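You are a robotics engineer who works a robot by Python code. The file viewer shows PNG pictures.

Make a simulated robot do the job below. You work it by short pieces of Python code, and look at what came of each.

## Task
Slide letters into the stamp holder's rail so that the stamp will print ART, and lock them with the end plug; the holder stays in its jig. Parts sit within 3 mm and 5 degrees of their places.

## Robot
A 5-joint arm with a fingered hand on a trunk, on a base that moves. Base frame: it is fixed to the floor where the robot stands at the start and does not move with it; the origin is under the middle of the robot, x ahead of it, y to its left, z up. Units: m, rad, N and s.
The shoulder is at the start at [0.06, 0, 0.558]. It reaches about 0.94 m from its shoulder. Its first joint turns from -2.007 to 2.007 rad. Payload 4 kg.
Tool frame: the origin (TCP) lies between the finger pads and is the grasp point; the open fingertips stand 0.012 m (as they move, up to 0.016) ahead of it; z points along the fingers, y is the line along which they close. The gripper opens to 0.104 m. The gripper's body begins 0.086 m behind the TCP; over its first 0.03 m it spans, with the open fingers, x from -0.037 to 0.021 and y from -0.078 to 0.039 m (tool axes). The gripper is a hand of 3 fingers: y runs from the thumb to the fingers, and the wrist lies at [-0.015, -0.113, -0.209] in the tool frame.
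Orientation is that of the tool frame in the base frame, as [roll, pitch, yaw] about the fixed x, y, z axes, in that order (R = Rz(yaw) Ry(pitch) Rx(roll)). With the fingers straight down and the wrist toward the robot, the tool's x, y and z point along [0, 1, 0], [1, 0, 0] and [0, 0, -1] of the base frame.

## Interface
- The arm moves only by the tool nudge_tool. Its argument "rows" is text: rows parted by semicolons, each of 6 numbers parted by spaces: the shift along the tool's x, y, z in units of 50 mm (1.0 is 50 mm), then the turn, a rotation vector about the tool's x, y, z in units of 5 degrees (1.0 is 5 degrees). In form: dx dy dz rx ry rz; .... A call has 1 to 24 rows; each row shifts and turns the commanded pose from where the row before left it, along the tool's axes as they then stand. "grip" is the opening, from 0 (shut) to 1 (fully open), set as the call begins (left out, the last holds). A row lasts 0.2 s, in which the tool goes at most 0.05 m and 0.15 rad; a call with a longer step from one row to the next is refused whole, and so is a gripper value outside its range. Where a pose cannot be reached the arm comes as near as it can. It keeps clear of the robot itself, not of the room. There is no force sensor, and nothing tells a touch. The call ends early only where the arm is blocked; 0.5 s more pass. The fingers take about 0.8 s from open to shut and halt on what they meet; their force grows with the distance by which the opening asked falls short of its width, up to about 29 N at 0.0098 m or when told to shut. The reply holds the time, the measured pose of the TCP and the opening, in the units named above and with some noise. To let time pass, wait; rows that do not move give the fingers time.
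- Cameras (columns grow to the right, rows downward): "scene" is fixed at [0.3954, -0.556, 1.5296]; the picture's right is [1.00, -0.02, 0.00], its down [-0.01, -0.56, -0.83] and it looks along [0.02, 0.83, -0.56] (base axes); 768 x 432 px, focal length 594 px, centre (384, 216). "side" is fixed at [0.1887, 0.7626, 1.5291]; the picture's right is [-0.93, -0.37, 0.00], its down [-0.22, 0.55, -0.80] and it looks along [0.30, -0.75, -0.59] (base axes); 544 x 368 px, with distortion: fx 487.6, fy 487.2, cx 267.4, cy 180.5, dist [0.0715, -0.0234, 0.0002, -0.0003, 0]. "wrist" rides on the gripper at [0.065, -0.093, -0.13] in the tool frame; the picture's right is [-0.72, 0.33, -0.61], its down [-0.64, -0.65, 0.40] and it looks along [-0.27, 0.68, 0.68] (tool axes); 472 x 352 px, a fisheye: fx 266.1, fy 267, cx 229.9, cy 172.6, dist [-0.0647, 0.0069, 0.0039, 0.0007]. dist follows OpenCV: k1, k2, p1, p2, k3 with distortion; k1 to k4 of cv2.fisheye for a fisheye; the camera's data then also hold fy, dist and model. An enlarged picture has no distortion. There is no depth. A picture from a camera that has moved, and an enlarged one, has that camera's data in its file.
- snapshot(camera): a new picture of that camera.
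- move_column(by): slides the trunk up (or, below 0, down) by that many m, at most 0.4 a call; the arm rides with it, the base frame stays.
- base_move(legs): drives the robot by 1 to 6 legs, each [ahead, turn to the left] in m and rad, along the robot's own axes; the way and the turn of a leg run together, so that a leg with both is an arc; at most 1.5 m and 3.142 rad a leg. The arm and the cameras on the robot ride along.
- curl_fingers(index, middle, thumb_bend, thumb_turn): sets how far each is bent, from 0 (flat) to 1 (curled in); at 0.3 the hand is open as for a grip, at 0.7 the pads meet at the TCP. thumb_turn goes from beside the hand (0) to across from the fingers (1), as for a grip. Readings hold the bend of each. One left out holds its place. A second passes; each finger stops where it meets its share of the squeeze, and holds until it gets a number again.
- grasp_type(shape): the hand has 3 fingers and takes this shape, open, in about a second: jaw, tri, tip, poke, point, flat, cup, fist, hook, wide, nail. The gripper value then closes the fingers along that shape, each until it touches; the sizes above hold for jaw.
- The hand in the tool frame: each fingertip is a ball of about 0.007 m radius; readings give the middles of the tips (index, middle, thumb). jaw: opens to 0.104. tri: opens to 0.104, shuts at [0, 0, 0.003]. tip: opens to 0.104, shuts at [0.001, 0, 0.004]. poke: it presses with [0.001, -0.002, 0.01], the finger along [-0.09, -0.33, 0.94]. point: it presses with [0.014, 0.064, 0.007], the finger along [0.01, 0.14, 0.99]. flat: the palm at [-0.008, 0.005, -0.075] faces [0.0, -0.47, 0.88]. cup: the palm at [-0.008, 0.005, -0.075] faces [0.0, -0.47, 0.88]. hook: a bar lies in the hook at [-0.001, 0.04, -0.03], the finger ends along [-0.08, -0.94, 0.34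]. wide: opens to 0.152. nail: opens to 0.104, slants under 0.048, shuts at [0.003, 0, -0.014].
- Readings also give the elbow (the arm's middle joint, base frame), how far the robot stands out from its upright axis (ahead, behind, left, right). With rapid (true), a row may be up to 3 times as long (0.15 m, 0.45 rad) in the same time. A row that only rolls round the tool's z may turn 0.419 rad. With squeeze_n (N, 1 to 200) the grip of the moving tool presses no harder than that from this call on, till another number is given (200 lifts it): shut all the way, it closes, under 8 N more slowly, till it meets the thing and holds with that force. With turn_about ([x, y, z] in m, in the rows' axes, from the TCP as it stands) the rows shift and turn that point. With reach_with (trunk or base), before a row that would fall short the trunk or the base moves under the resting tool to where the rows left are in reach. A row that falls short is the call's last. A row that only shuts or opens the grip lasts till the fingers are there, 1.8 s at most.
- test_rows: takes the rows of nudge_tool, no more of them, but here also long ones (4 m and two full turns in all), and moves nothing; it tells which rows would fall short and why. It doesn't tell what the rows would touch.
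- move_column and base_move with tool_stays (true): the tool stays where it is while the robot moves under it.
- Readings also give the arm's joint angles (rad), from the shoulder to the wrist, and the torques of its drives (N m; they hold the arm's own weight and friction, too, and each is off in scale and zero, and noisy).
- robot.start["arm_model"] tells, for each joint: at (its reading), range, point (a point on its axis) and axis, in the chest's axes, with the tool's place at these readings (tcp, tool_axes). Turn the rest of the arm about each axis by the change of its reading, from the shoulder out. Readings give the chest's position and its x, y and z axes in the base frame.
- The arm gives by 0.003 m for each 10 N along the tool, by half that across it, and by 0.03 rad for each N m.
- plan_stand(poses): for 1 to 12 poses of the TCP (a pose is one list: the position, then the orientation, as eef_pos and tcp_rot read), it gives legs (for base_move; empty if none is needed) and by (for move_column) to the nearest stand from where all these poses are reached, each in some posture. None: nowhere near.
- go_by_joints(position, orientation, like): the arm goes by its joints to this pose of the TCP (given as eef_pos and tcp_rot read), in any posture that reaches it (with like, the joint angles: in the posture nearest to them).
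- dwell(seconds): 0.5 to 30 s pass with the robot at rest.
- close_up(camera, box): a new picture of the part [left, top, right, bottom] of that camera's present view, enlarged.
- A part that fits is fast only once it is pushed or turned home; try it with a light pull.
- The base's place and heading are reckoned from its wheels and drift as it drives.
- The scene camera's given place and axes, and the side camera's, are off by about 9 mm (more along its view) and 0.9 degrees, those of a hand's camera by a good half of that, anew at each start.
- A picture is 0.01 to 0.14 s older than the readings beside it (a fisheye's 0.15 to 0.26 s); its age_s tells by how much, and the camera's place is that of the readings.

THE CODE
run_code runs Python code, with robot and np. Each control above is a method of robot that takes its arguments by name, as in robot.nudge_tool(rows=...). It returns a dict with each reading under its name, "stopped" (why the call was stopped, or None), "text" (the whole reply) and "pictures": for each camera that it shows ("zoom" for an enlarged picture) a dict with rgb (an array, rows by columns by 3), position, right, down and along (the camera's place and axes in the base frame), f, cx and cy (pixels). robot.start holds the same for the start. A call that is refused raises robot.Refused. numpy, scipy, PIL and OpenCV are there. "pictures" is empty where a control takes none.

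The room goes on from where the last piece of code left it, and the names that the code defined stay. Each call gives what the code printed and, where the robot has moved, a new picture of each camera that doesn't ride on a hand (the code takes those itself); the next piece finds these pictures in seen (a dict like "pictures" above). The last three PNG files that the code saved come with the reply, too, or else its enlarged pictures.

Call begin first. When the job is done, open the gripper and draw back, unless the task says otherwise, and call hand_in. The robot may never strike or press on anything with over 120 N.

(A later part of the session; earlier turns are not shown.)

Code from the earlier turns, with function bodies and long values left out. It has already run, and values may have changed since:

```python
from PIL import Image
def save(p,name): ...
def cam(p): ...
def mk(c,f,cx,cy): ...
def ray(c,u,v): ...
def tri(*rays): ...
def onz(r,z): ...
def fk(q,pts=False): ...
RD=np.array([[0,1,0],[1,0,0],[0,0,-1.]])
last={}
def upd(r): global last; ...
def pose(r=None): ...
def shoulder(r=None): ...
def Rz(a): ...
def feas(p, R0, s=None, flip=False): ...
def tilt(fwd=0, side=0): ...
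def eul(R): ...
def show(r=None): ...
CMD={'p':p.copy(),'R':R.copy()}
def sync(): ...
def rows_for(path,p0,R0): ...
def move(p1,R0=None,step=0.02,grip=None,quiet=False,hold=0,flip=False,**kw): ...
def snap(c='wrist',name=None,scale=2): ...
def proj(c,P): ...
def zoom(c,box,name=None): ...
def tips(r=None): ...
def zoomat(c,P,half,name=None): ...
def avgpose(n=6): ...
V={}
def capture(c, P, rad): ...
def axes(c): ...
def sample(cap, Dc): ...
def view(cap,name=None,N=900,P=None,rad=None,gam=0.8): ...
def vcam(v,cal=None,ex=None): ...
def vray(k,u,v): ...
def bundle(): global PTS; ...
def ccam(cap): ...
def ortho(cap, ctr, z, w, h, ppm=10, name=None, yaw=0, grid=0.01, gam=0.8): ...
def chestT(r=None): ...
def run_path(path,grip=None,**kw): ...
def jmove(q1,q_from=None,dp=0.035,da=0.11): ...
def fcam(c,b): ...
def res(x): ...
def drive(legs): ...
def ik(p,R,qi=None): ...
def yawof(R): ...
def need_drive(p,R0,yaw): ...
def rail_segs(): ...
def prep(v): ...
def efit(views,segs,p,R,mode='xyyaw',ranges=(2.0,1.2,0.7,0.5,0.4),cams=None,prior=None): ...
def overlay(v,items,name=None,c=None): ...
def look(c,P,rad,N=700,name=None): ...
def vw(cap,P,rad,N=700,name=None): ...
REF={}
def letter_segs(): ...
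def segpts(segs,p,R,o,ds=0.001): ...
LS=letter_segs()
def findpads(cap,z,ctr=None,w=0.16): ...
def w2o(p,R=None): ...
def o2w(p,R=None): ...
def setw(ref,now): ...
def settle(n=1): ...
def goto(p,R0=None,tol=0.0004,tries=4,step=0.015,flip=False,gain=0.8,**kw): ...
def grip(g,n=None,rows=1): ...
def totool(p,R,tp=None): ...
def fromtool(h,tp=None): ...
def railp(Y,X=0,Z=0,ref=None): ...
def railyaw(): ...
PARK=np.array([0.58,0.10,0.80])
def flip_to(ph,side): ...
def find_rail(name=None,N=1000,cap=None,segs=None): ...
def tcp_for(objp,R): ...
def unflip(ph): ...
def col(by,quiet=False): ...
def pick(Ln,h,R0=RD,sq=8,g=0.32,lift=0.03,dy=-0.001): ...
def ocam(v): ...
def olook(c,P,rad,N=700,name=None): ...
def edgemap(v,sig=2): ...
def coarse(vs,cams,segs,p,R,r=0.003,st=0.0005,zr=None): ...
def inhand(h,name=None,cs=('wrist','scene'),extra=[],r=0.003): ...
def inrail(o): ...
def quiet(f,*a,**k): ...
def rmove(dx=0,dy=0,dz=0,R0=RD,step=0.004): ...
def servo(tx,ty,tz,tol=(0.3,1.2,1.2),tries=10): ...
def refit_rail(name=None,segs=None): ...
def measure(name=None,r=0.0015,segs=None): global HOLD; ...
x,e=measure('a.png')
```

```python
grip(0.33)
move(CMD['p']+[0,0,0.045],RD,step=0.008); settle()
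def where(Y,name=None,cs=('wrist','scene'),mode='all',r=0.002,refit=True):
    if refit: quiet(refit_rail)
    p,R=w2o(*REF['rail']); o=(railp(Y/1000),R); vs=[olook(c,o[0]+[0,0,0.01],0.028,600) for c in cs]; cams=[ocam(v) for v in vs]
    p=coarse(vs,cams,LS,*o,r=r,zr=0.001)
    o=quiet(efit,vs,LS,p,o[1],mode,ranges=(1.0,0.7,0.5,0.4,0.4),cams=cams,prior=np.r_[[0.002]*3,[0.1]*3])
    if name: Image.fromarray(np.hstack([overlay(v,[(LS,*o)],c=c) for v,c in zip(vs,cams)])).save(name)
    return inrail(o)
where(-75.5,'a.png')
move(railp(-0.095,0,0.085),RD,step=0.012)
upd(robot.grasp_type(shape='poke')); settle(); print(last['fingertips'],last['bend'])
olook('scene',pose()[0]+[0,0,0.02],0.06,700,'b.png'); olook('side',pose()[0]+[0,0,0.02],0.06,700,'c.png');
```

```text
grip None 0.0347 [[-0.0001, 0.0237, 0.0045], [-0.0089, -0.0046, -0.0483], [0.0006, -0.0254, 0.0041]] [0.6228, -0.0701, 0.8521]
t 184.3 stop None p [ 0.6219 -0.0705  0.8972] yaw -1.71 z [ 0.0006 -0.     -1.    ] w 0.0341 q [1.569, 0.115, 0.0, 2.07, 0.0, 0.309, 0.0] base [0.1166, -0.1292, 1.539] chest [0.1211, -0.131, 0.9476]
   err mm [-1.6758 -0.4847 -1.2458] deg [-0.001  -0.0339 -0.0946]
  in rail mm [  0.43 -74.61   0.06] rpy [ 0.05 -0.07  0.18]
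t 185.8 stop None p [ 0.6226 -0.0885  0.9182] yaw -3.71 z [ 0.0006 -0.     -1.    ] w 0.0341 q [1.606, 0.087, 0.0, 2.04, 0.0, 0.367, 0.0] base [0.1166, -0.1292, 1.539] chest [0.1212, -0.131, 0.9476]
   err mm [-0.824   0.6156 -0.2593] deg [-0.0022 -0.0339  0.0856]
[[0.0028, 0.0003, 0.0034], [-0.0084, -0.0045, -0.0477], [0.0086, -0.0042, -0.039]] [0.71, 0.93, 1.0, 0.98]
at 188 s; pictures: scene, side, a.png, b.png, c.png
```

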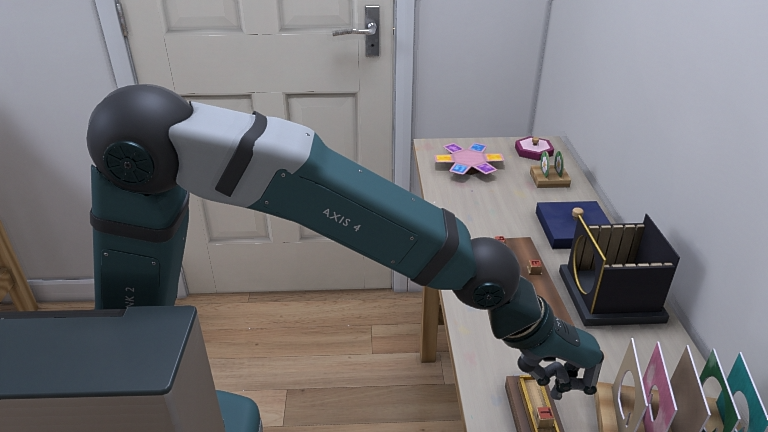

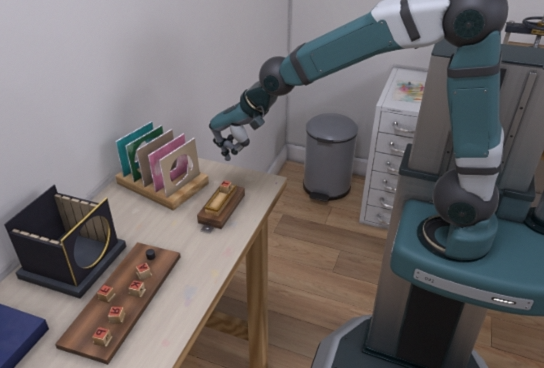

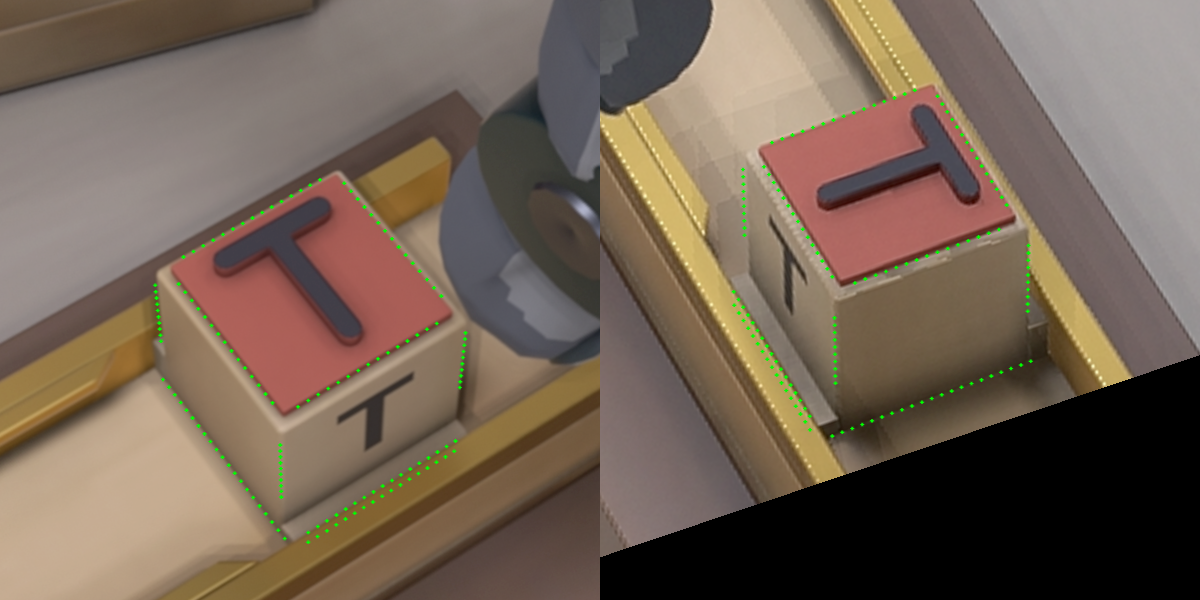

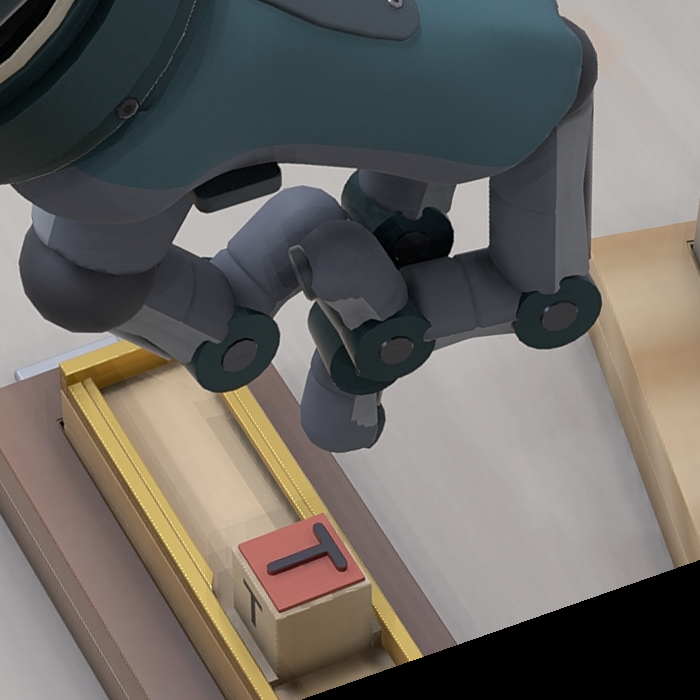

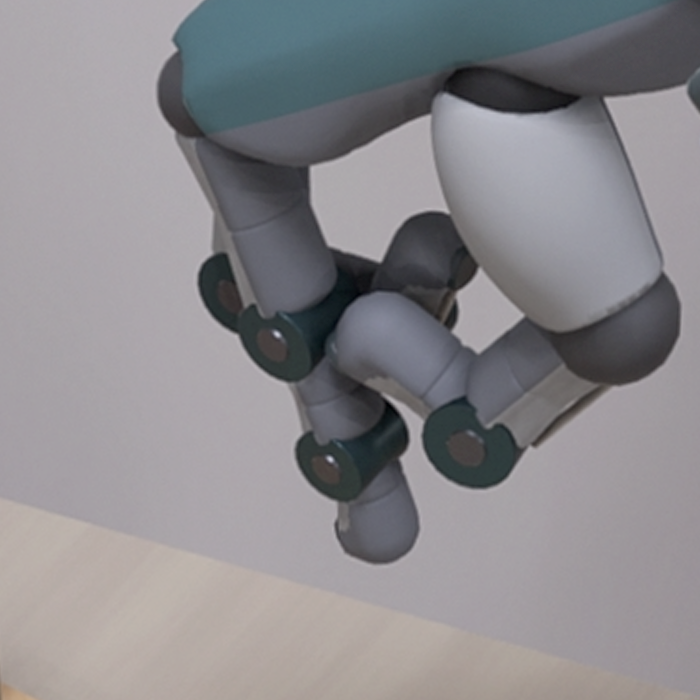

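```python
a=robot.start['pictures']['side']['rgb'][110:230,105:255]; b=snap('side')['rgb'][110:230,105:255]
Image.fromarray(np.hstack([a,b])).resize((1200,480),Image.LANCZOS).save('a.png')
a=robot.start['pictures']['scene']['rgb'][320:432,570:768]; b=snap('scene')['rgb'][320:432,570:768]
Image.fromarray(np.hstack([a,b])).resize((1188,336),Image.LANCZOS).save('b.png')
V['rk']=look('side',[0.77,-0.04,0.85],0.14,900,'c.png')
```

```text
at 188 s; pictures: a.png, b.png, c.png
```

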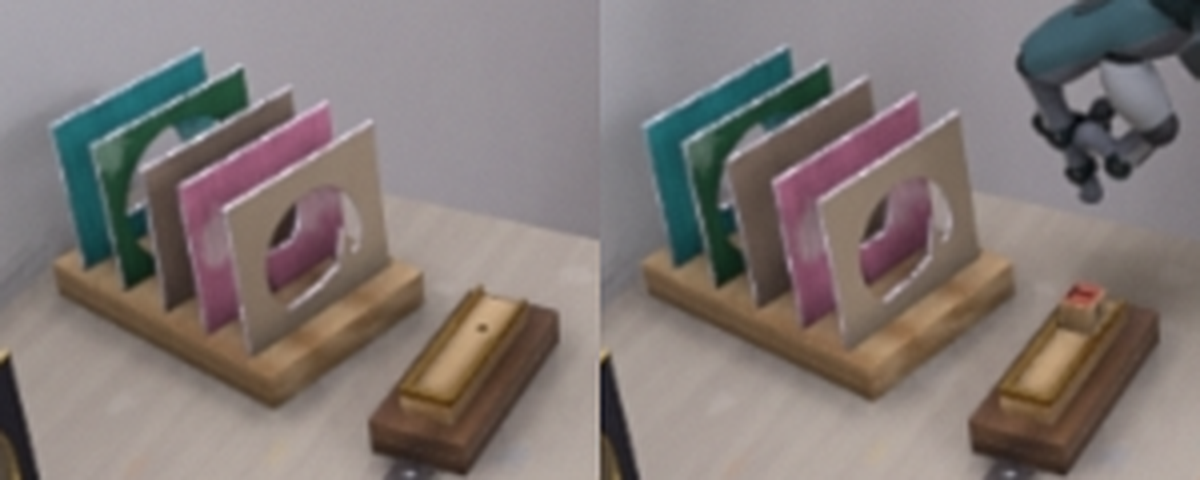

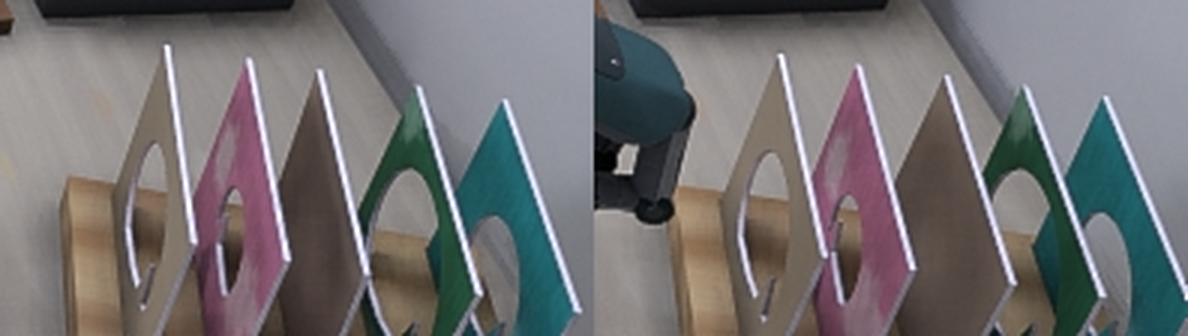

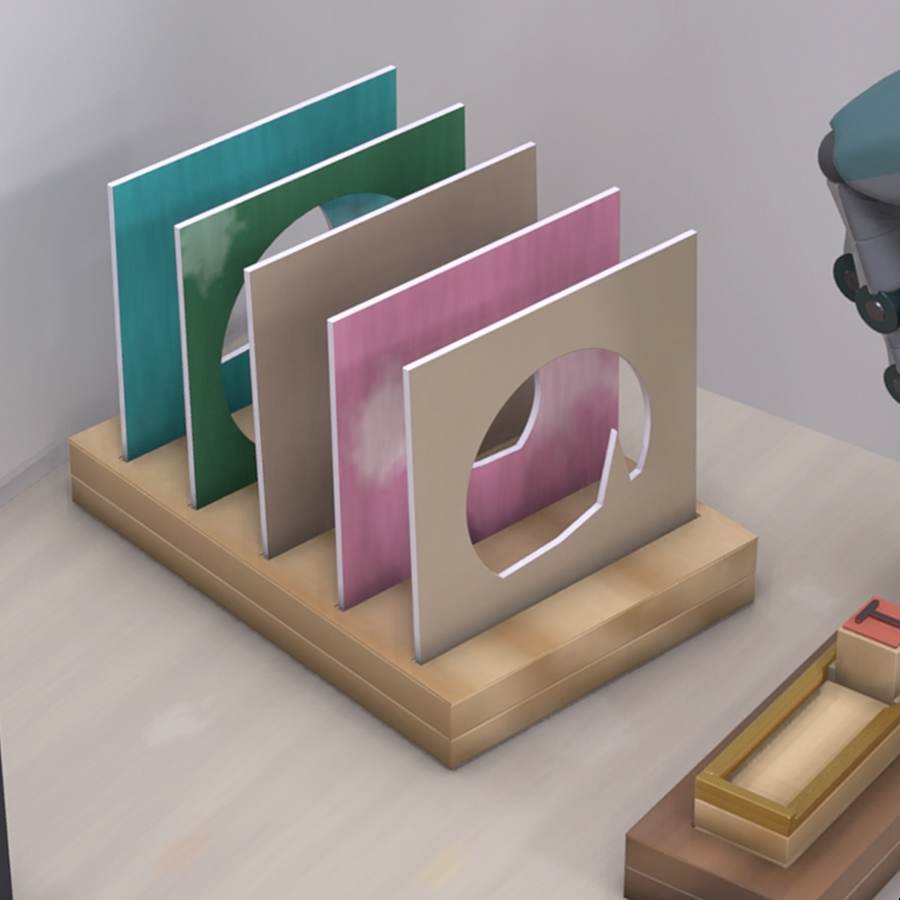

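```python
print('rack corners now',onz(vray('rk',754,600),0.8),onz(vray('rk',453,768),0.8))
RP=tilt(0,10)
def tipat(Y,Z,X=0,R0=None):
    R0=RP if R0 is None else R0; P=railp(Y/1000,X/1000,Z/1000); return P-feas(P,R0)@np.array(last['fingertips'][0])
def tipnow():
    p,R=w2o(*REF['rail']); x=R.T@(tips()[0]-p)*1000; print('  tip in rail',x.round(1),last['fingertips'][0],last['joint torques']); return x
move(tipat(-97,40),RP,step=0.012,quiet=True); settle(); tipnow()
goto(tipat(-97,10.5),RP,step=0.005,tol=0.001); tipnow()
olook('side',railp(-0.085,0,0.012),0.035,600,'a.png')
def slide(Y,Z=10.5,step=0.003):
    off=CMD['p']-pose()[0]; move(tipat(Y,Z),RP,step=step,quiet=True); settle(); return tipnow()
slide(-80)
where(-63,'b.png',r=0.004,refit=False)
```

```text
rack corners now [ 0.7005 -0.0993  0.8   ] [0.7268 0.026  0.8   ]
  tip in rail [ -1.1 -96.4  38.5] [0.0033, -0.0001, 0.0029] [0.0, -11.1, 0.24, -6.32, 0.01, -0.65, 0.02]
   e [1.0732 0.0148 1.0578]
   e [-0.4268  0.4148  0.3578]
t 192.5 stop None p [ 0.6219 -0.0943  0.8466] yaw -18.33 z [ 0.055   0.1642 -0.9849] w 0.0 q [1.635, 0.192, 0.0, 2.162, 0.0, 0.124, 0.283] base [0.1166, -0.1292, 1.539] chest [0.1212, -0.131, 0.9476]
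  tip in rail [ -0.4 -96.6  10.9] [0.0033, -0.0001, 0.0029] [0.22, -11.34, 0.17, -6.02, 0.0, -0.64, 0.05]
  tip in rail [ -0.2 -80.4   9.4] [0.0033, -0.0001, 0.0029] [0.12, -11.47, 0.22, -5.95, 0.02, -0.63, 0.02]
  in rail mm [  2.67 -63.69   0.51] rpy [ 0.49 -1.66  0.36]
at 195 s; pictures: scene, side, a.png, b.png
```

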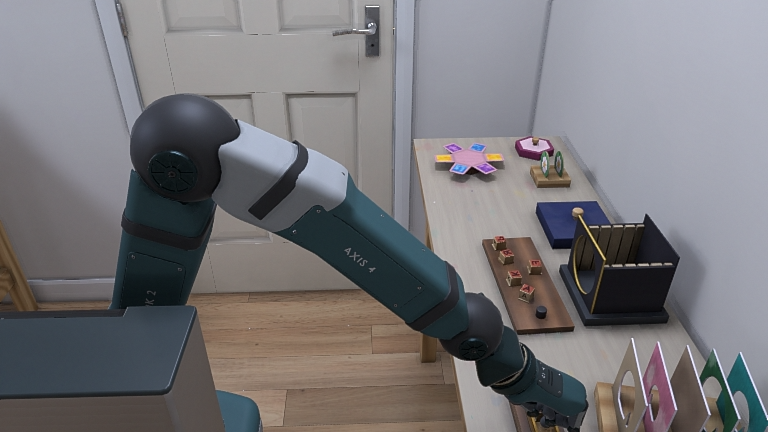

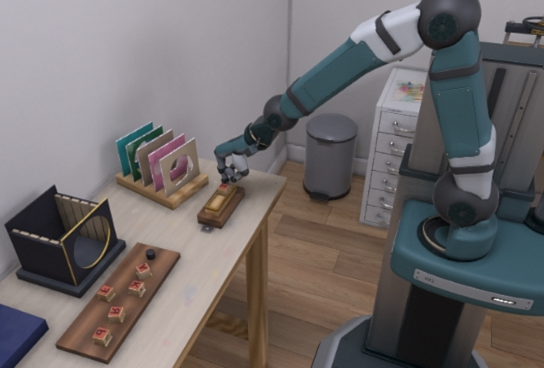

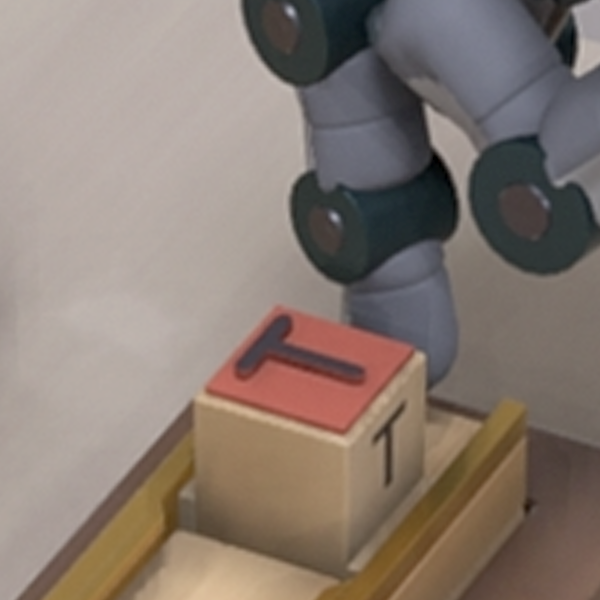

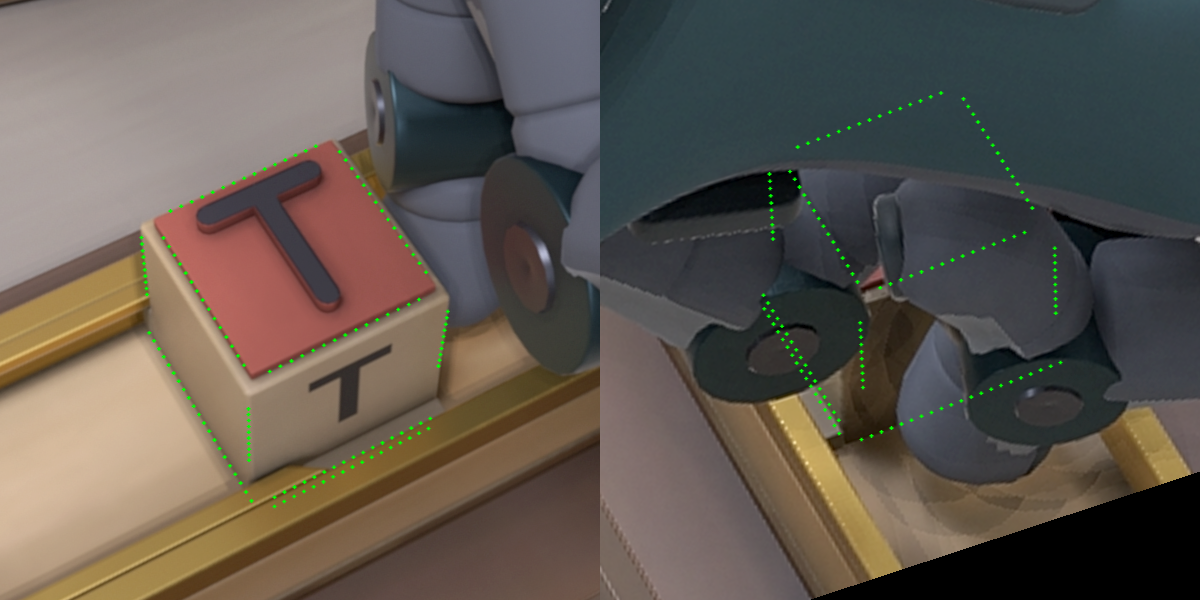

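```python
slide(-55); where(-38,None,cs=('wrist','side'),r=0.003,refit=False,mode='xyyaw')
slide(-31); x,e=where(-14,'a.png',cs=('wrist','side'),r=0.003,refit=False,mode='xyyaw')
olook('wrist',railp(-0.03,0,0.008),0.055,800,'b.png');
```

```text
tip in rail [ -0.6 -55.6   7.8] [0.0033, -0.0001, 0.0029] [0.05, -11.59, 0.2, -5.89, 0.04, -0.66, 0.04]
  in rail mm [  0.26 -39.     1.  ] rpy [ 0.    0.   -0.28]
  tip in rail [  0.3 -29.3  10.2] [0.0033, -0.0001, 0.0029] [0.14, -11.68, 0.09, -5.94, -0.01, -0.64, 0.05]
  in rail mm [  0.69 -14.57   0.  ] rpy [0.  0.  0.5]
at 200 s; pictures: scene, side, a.png, b.png
```

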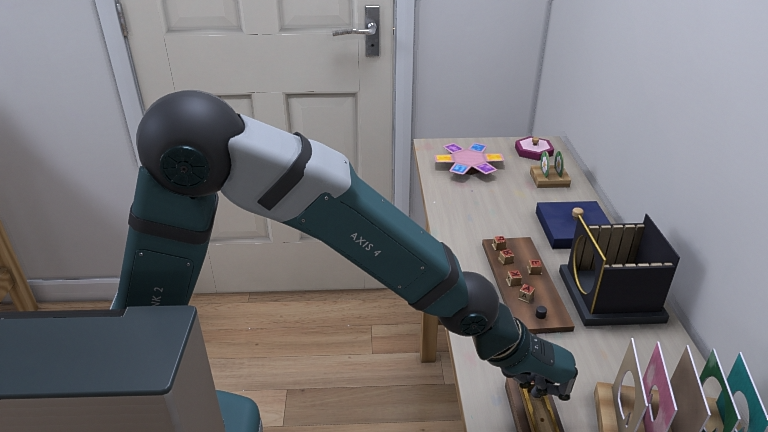

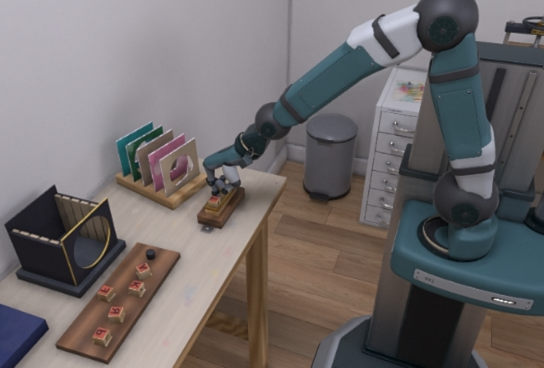

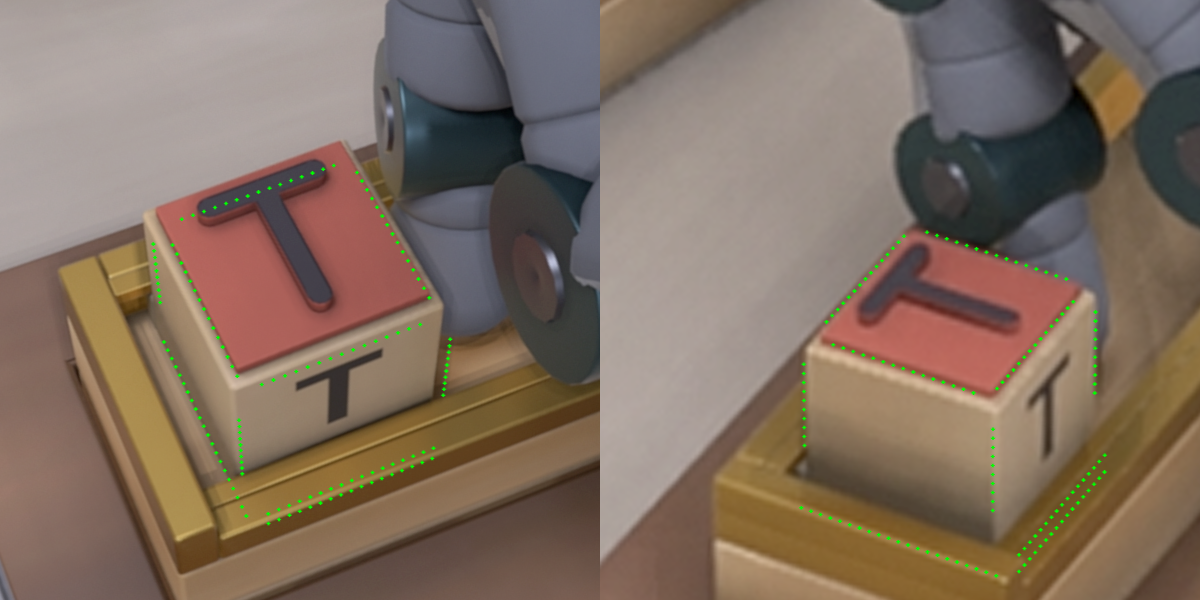

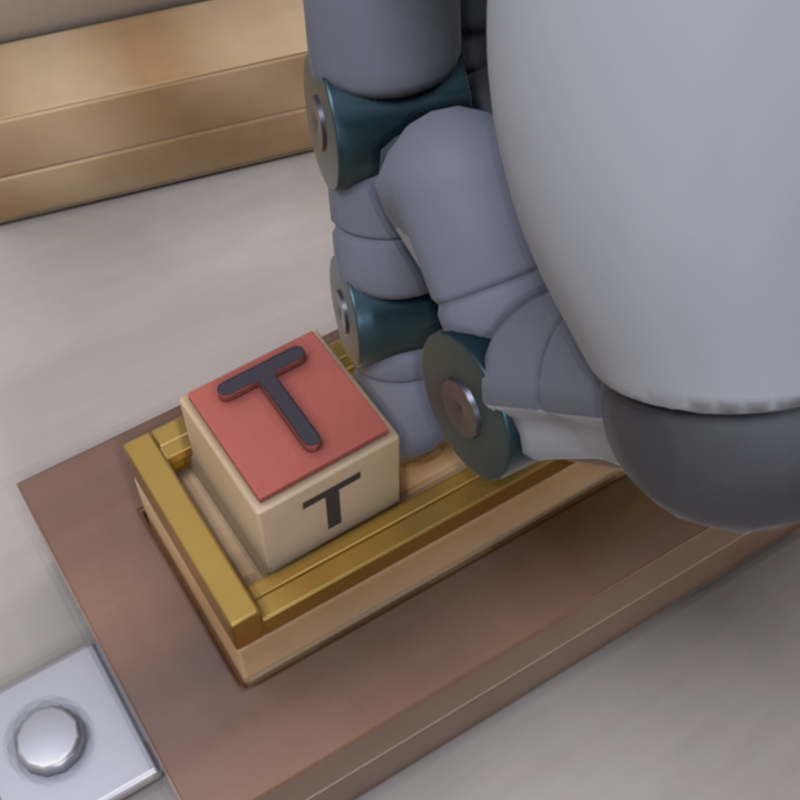

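```python
slide(-27,step=0.0015)
olook('wrist',railp(-0.02,0,0.008),0.035,600,'a.png')
def backout(Y):
    move(tipat(Y-6,13),RP,step=0.004,quiet=True); move(tipat(Y-6,60),RP,step=0.012,quiet=True)
    move(w2o([0.56,0.0,0.98]),RD,step=0.025,quiet=True)
def shape(s):
    p=o2w(pose()[0]); assert p[0]<0.58 and p[2]>0.965,p
    upd(robot.grasp_type(shape=s))
backout(-27); shape('tip'); grip(0.3)
def goto_letter(nm,yawoff,side,name=None):
    p,R=w2o(*REF[nm]); yaw=np.degrees(eul(R)[2])+yawoff
    d=need_drive(p,tilt(0,side),(yaw+180)%360-180); print('drive',d)
    if abs(d)>0.008: drive([[d,0]])
    p,R=w2o(*REF[nm]); move(p+[-0.03,-0.012,0.16],tilt(0,side),step=0.03,quiet=True); move(p+[-0.03,-0.012,0.095],tilt(0,side),step=0.02,quiet=True); settle()
    v=look('wrist',p+[0,0,0.01],0.04,800); pc=coarse([v],[vcam(v)],LS,p,R,r=0.012,st=0.0007,zr=0)
    Ln=efit([v],LS,pc,R); setw(REF[nm],Ln)
    if name: overlay(v,[(LS,*Ln)],name)
    print('hand yaw',yawof(feas(Ln[0],tilt(0,side))),'letter',(np.degrees(eul(Ln[1])[2])+yawoff+180)%360-180)
    return Ln
Ln=goto_letter('R',180,5.5,'b.png')
```

```text
tip in rail [  0.4 -29.2   9.6] [0.0033, -0.0001, 0.0029] [0.19, -11.84, 0.15, -5.93, 0.03, -0.64, 0.06]
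grip None 0.0301 [[0.0005, 0.0137, 0.0021], [-0.009, -0.0045, -0.0496], [0.0018, -0.0184, 0.0008]] [0.5589, -0.0167, 0.9789]
drive 0.1366066244438628
t 209.4 stop None p [0.5622 0.1209 0.9783] yaw 4.88 z [-0.0027  0.0008 -1.    ] w 0.0312 q [1.45, -0.152, 0.0, 2.114, 0.0, 0.538, 0.0] base [0.1273, 0.0062, 1.541] chest [0.1223, 0.0083, 0.9482]
  fit [0.6657 0.3158 0.8124] rpy [   0.      0.   -164.49] med res 0.05 mm n 145
  frame yaw -2.51 [0.0023 0.0085 0.    ]
hand yaw 15.397221706391756 letter 15.512301677563926
at 213 s; pictures: scene, side, a.png, b.png
```

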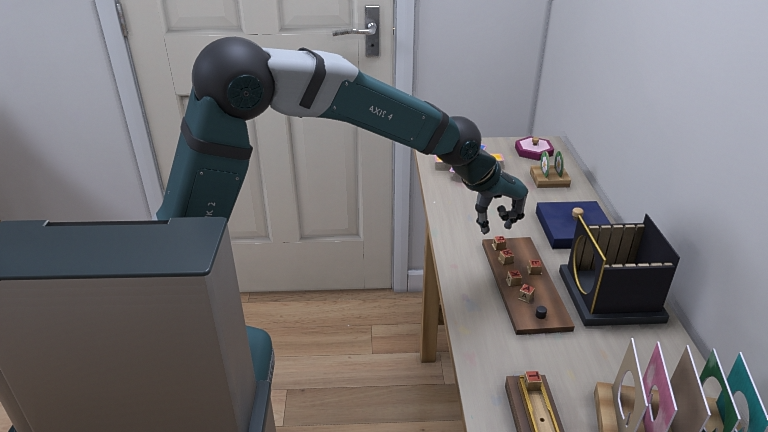

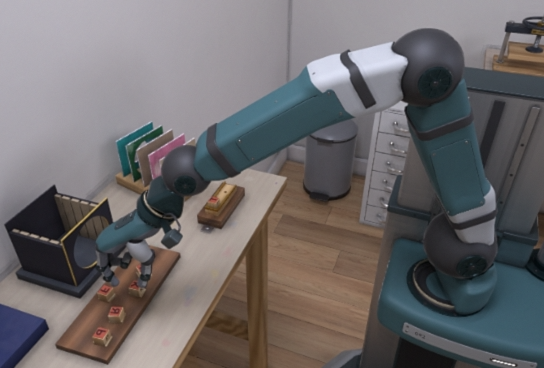

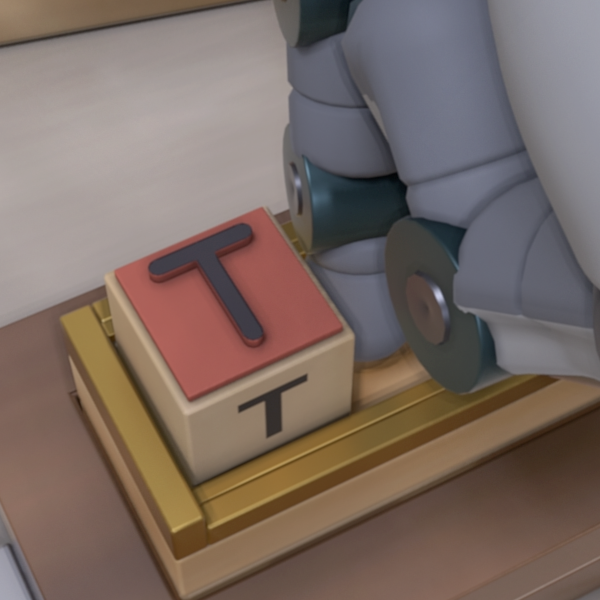

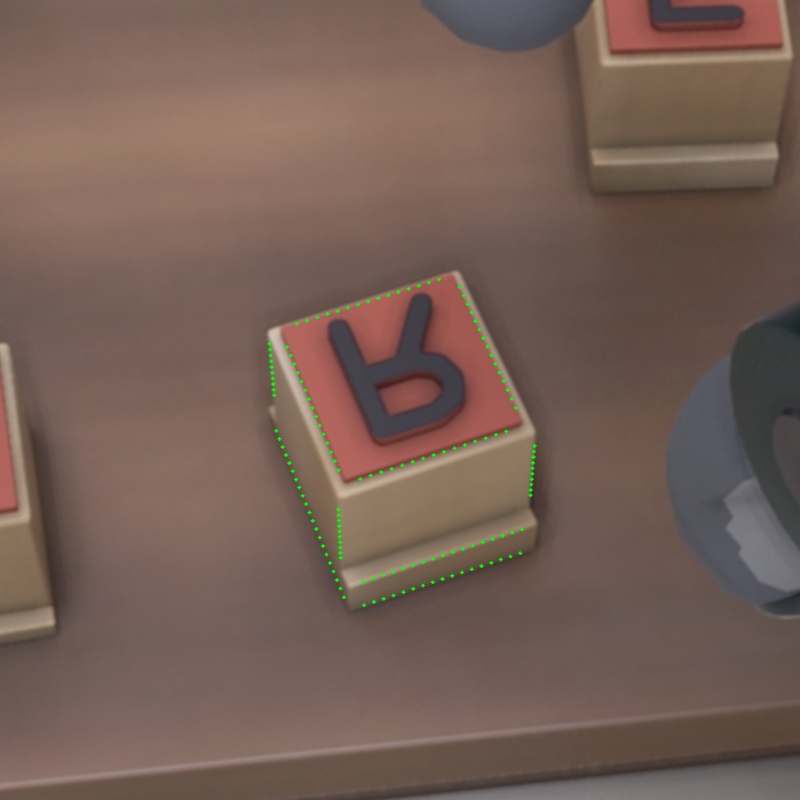

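```python
HOLD=pick(Ln,0.014,R0=tilt(0,5.5),sq=10,g=0.31,lift=0.035); print(HOLD[0])
HOLD=inhand(HOLD,'a.png')
```

```text
fit [0.6654 0.3156 0.8124] rpy [   0.      0.   -164.65] med res 0.04 mm n 128
   e [-0.1306 -1.1461 -0.2264]
   e [-0.4306 -1.5461 -0.3264]
   e [-0.3306 -0.5461  0.5736]
t 219.1 stop None p [0.6663 0.3144 0.8304] yaw 15.45 z [-0.0299  0.0912 -0.9954] w 0.0323 q [1.141, 0.454, 0.0, 1.81, 0.0, 0.229, 0.159] base [0.1273, 0.006, 1.541] chest [0.1234, 0.0061, 0.9484]
grip None 0.0152 [[-0.0006, 0.0132, 0.0041], [-0.0082, -0.003, -0.0505], [0.0002, -0.0168, 0.0026]] [0.6663, 0.3144, 0.8303]
[[-0.0006, 0.0132, 0.0041], [-0.0092, -0.0021, -0.0554], [0.0002, -0.0168, 0.0026]]
[-0.0004 -0.0005  0.018 ]
  fit [0.6647 0.3154 0.8481] rpy [   0.07   -0.15 -162.58] med res 0.07 mm n 234
  in tool [-2.0851 -2.9651 18.373 ] rel yaw 1.97
  in rail mm [ 33.18 309.3   14.67] rpy [   0.07   -0.15 -161.55]
at 223 s; pictures: scene, side, a.png
```

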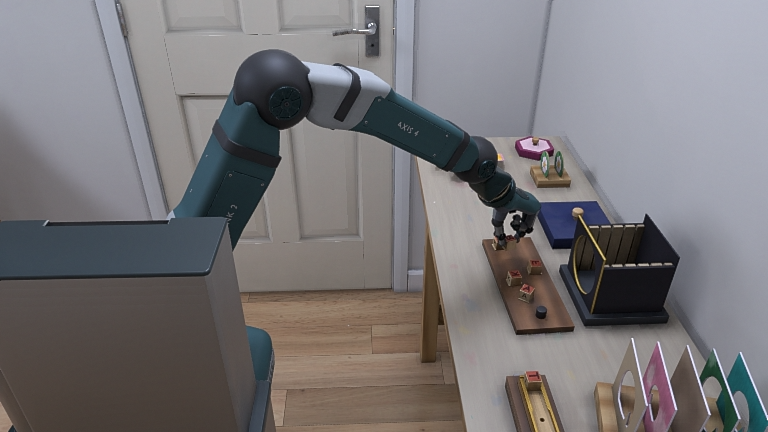

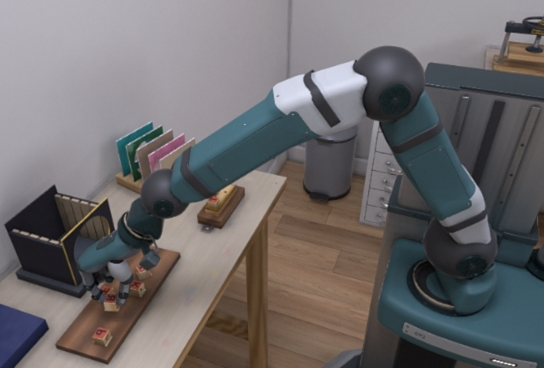

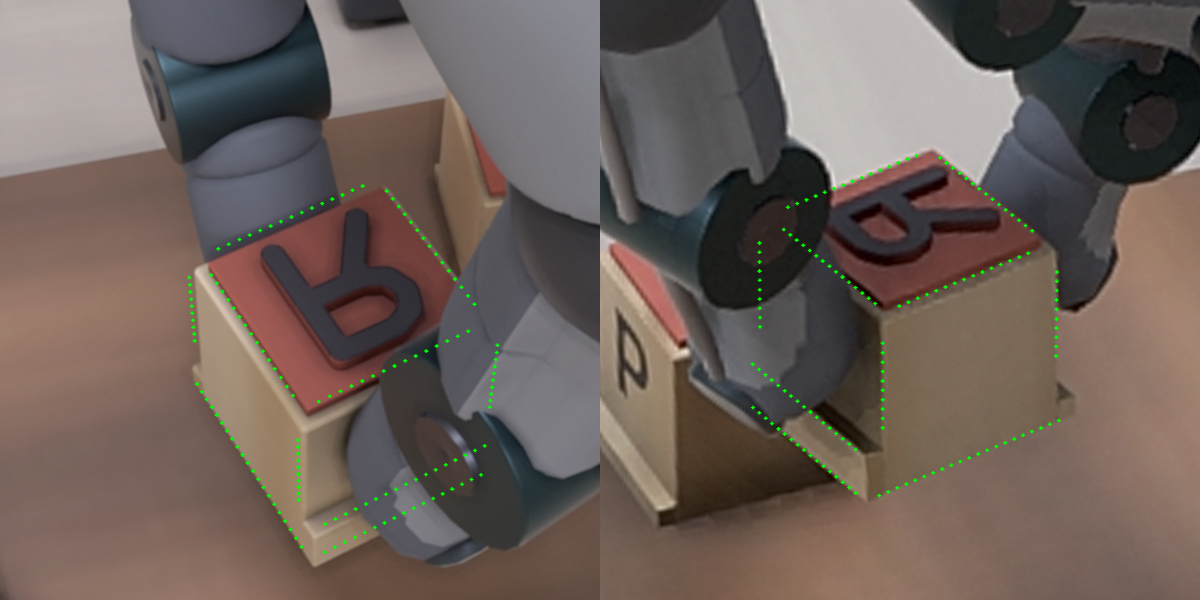

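```python
move(CMD['p']+[-0.02,0,0.05],step=0.012,quiet=True)
move(w2o([0.58,0.24,0.97]),step=0.025,quiet=True)
col(0.02)
d=need_drive(railp(-0.074),RD,railyaw()); print('drive',d); drive([[d,0]])
move(w2o(PARK+[0,0,0.18]),tilt(0,5.5),step=0.025,quiet=True)
ph=w2o(PARK+[0,0,0.13]); flip_to(ph,5.5)
move(ph,tilt(0,5.5),flip=True,quiet=True); settle()
v,rn=find_rail('a.png')
HOLD=inhand(HOLD,'b.png')
pp=w2o(PARK); pg=tcp_for(pp,feas(pp,tilt(0,5.5),flip=True))
move(pg+[0,0,0.04],tilt(0,5.5),flip=True,step=0.015,quiet=True)
move(pg+[0,0,0.007],tilt(0,5.5),flip=True,step=0.006); settle()
HOLD=inhand(HOLD,'c.png')
```

```text
drive -0.13905713621145205
t 228.2 stop None p [0.5869 0.0822 0.9904] yaw 9.12 z [-0.014   0.0908 -0.9958] w 0.0128 q [1.258, -0.005, 0.0, 1.998, 0.0, 0.497, 0.152] base [0.1236, -0.1336, 1.538] chest [0.1192, -0.1334, 0.967]
[ 1.1734  0.7366  0.      1.0989  0.      1.9582 -2.9826] tcp [0.5761 0.0665 0.93  ] [0.5907 0.1    0.9789] cam [0.4756 0.0415 1.0656] [0.6839 0.1325 1.1143]
t 237.5 stop None p [0.5845 0.0834 0.9291] yaw -165.98 z [ 0.021  -0.0864 -0.996 ] w 0.0139 q [1.175, 0.737, 0.0, 1.101, 0.0, 1.955, -2.991] base [0.1236, -0.1336, 1.538] chest [0.1188, -0.1328, 0.967]
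  coarse [33.1256 -0.0007  0.002   0.    ]
  fit [0.625  0.0085 0.8335] rpy [ 0.    0.   -0.81] med res 0.06 mm n 425
  frame yaw -2.30 [0.0012 0.0079 0.    ]
  fit [0.5882 0.0851 0.9101] rpy [-0.55 -0.32 14.76] med res 0.08 mm n 248
  in tool [-2.5269 -3.9986 18.6701] rel yaw 0.86
  in rail mm [-37.86  76.01  76.62] rpy [-0.55 -0.32 15.58]
t 241.4 stop None p [0.5811 0.0846 0.8245] yaw -166.09 z [ 0.0227 -0.089  -0.9958] w 0.0139 q [1.171, 0.824, 0.0, 1.251, 0.0, 1.717, -2.985] base [0.1236, -0.1336, 1.538] chest [0.1189, -0.1328, 0.967]
   err mm [ 0.0578  1.6977 -1.3263] deg [0.2302 0.0221 0.0484]
  fit [0.5827 0.0838 0.8079] rpy [-0.   -0.82 15.6 ] med res 0.06 mm n 247
  in tool [-0.3793 -1.4806 16.6989] rel yaw 1.69
  in rail mm [-43.29  74.72 -25.52] rpy [-0.   -0.82 16.42]
at 242 s; pictures: scene, side, a.png, b.png, c.png
```

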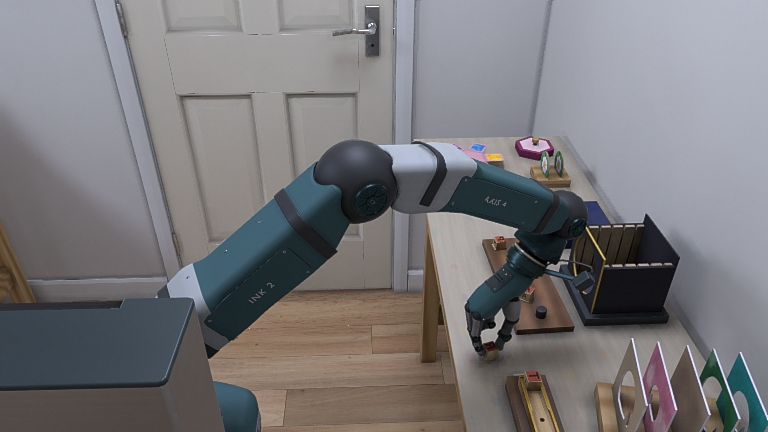

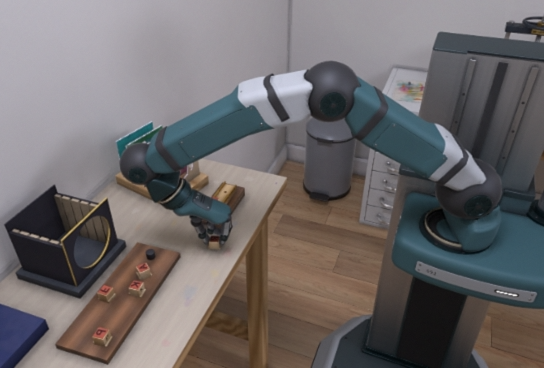

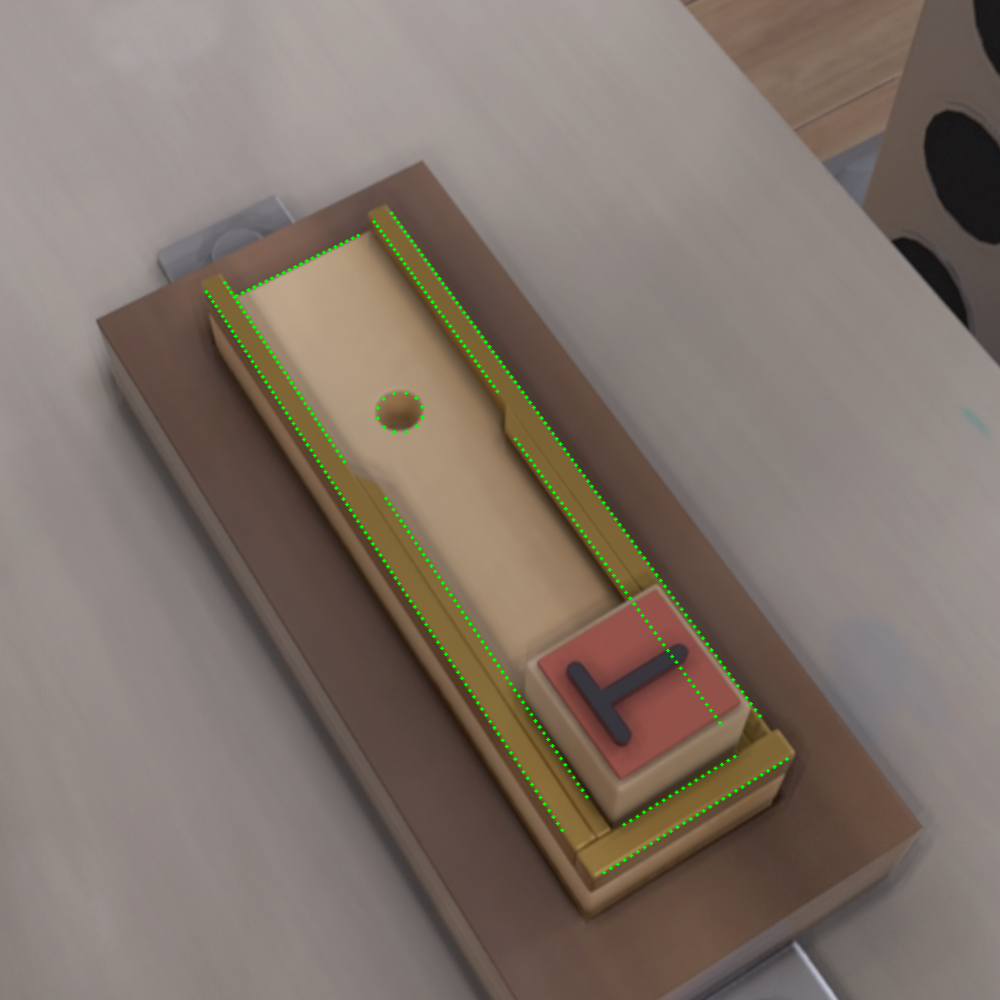

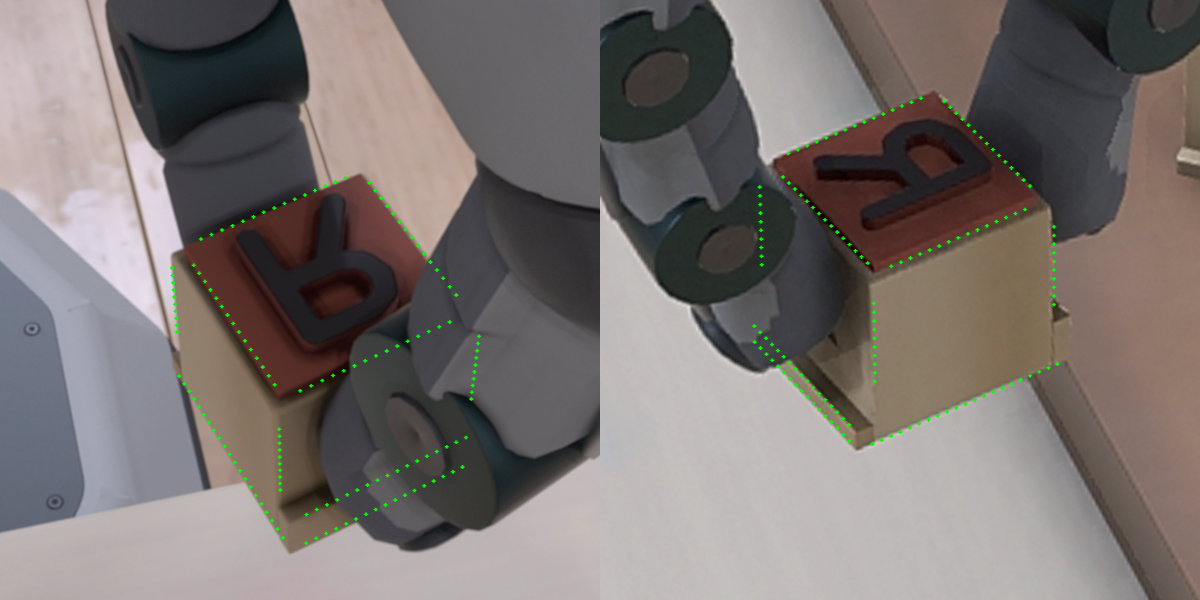

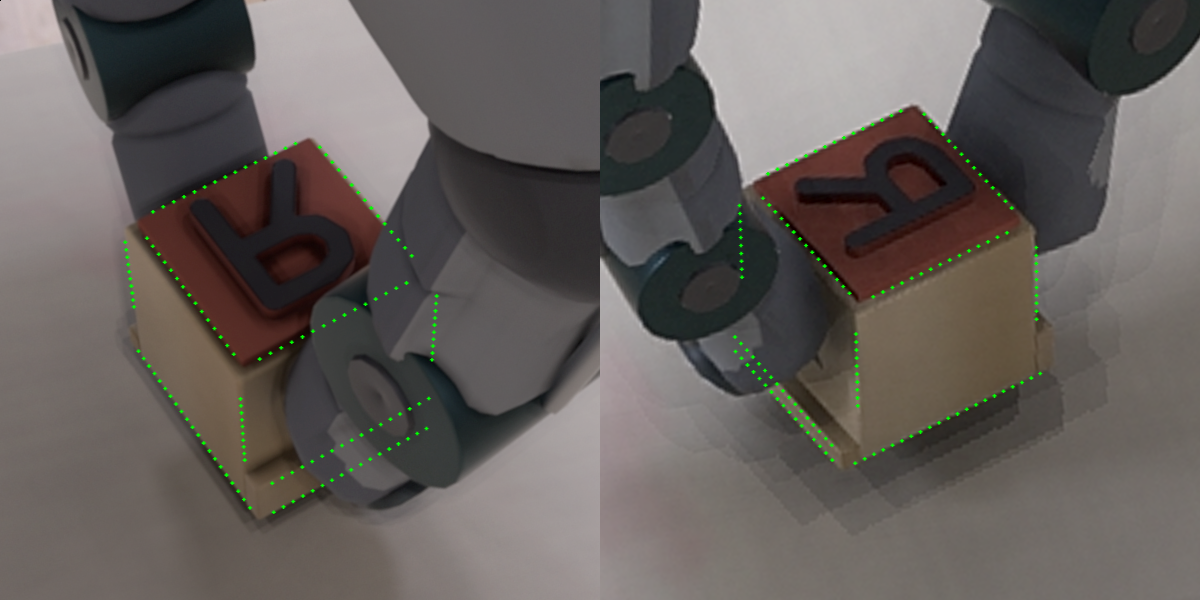

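```python
move(CMD['p']+[0,0,-0.007],tilt(0,5.5),flip=True,step=0.002,quiet=True); settle()
Tp=fromtool(HOLD); print(Tp[0])
grip(0.36)
move(CMD['p']+[0,0,0.03],tilt(0,5.5),flip=True,step=0.008,quiet=True)
move(w2o(PARK+[0,0,0.13]),tilt(0,5.5),flip=True,step=0.02,quiet=True)
unflip(w2o(PARK+[0,0,0.16]))
def see_parked(Tp,name=None):
    move(w2o(PARK+[-0.015,-0.005,0.09]),RD,quiet=True); settle()
    v=look('wrist',Tp[0]+[0,0,0.01],0.03); p=np.array([*Tp[0][:2],0.80]); R=Rz(eul(Tp[1])[2])
    Tn=efit([v],LS,coarse([v],[vcam(v)],LS,p,R,r=0.005,zr=0),R)
    if name: overlay(v,[(LS,*Tn)],name)
    print(yawof(feas(Tn[0],RD)),need_drive(Tn[0],RD,np.degrees(eul(Tn[1])[2])), need_drive(railp(-0.074),RD,railyaw())); return Tn
Tn=see_parked(Tp,'a.png')
```

```text
[0.5822 0.0834 0.8028]
grip None 0.039 [[-0.0012, 0.0264, 0.0039], [-0.0088, -0.0037, -0.0479], [0.0, -0.0273, 0.0033]] [0.5805, 0.0842, 0.8194]
t 253.9 stop None p [0.5841 0.0872 0.9594] yaw 16.97 z [ 0.0013  0.0046 -1.    ] w 0.039 q [1.241, 0.026, 0.0, 2.044, 0.0, 0.421, 0.003] base [0.1236, -0.1336, 1.538] chest [0.1189, -0.1328, 0.967]
t 254.1 stop None p [0.5839 0.087  0.9594] yaw 16.97 z [ 0.0019  0.0027 -1.    ] w 0.039 q [1.241, 0.028, 0.0, 2.044, 0.0, 0.421, 0.003] base [0.1236, -0.1336, 1.538] chest [0.1187, -0.1328, 0.967]
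   err mm [-0.8497  2.4335 -0.6   ] deg [ 0.153  -0.1086 -0.0027]
  fit [0.5833 0.0841 0.8   ] rpy [ 0.    0.   16.24] med res 0.06 mm n 145
16.964112069227973 0.006489838679204227 -0.0005973079615915045
at 256 s; pictures: scene, side, a.png
```

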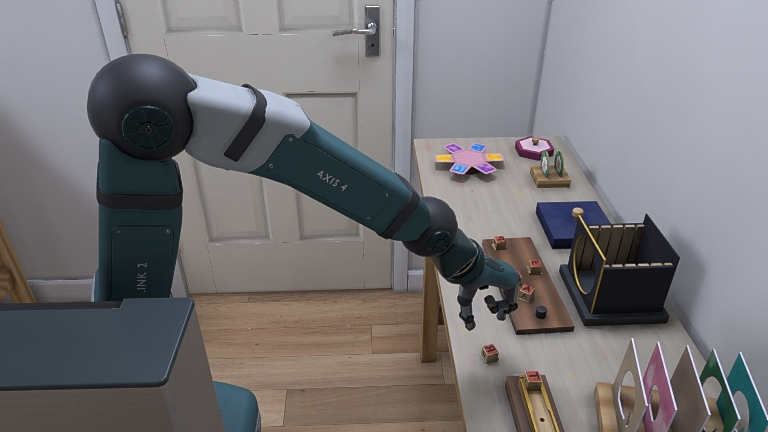

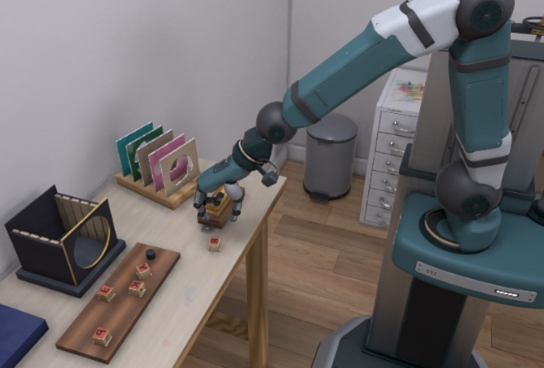

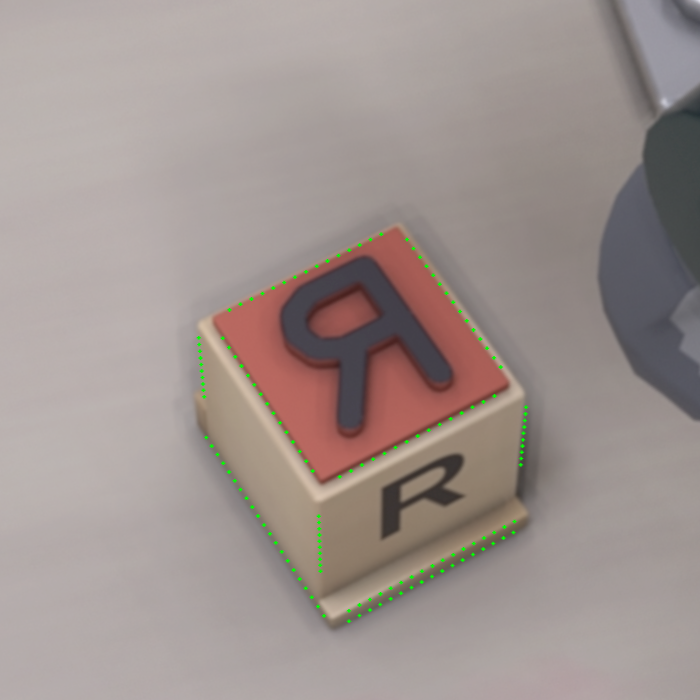

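```python
HOLD=pick(Tn,0.016,lift=0.085); print(HOLD[0])
move(railp(-0.075,0,0.075),RD,step=0.015,quiet=True); settle()
v,rn=find_rail('a.png')
HOLD=inhand(HOLD)
move(railp(-0.075,0,0.036),RD,step=0.008,quiet=True); settle()
x,e=measure('b.png'); print(last['fingertips'])
```

```text
fit [0.5833 0.0849 0.8   ] rpy [ 0.    0.   16.34] med res 0.04 mm n 129
   e [0.6151 0.1731 0.    ]
t 259.7 stop None p [0.585  0.0848 0.8195] yaw 16.86 z [ 0.0037  0.0001 -1.    ] w 0.0336 q [1.246, 0.274, 0.0, 2.206, 0.0, 0.01, -0.002] base [0.1236, -0.1336, 1.538] chest [0.1188, -0.1328, 0.967]
grip None 0.0177 [[0.0, 0.014, 0.0039], [-0.0086, -0.0044, -0.0519], [-0.0002, -0.0164, 0.0025]] [0.585, 0.0848, 0.8195]
[[0.0, 0.014, 0.0039], [-0.0082, -0.0039, -0.0553], [0.0, -0.0175, 0.0027]]
[ 0.0005 -0.0017  0.0195]
  coarse [36.0289 -0.0007 -0.001   0.    ]
  fit [0.6245 0.0077 0.8335] rpy [ 0.    0.   -0.71] med res 0.06 mm n 428
  frame yaw -2.19 [0.0008 0.0059 0.    ]
  fit [ 0.6253 -0.0624  0.8915] rpy [ 0.18 -0.93 -0.78] med res 0.07 mm n 248
  in tool [ 0.8302  0.1064 18.2756] rel yaw -0.11
  in rail mm [  1.71 -70.11  58.06] rpy [ 0.18 -0.93 -0.07]
  rail [0.6253 0.0057 0.8335] -0.78 hold [-0.0295  1.0676 18.2373]
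  in rail mm [  0.58 -71.78  18.7 ] rpy [-0.07 -0.98  0.34]
[[0.0, 0.014, 0.0039], [-0.0079, -0.0019, -0.0585], [-0.0004, -0.0158, 0.0018]]
at 271 s; pictures: scene, side, a.png, b.png
```

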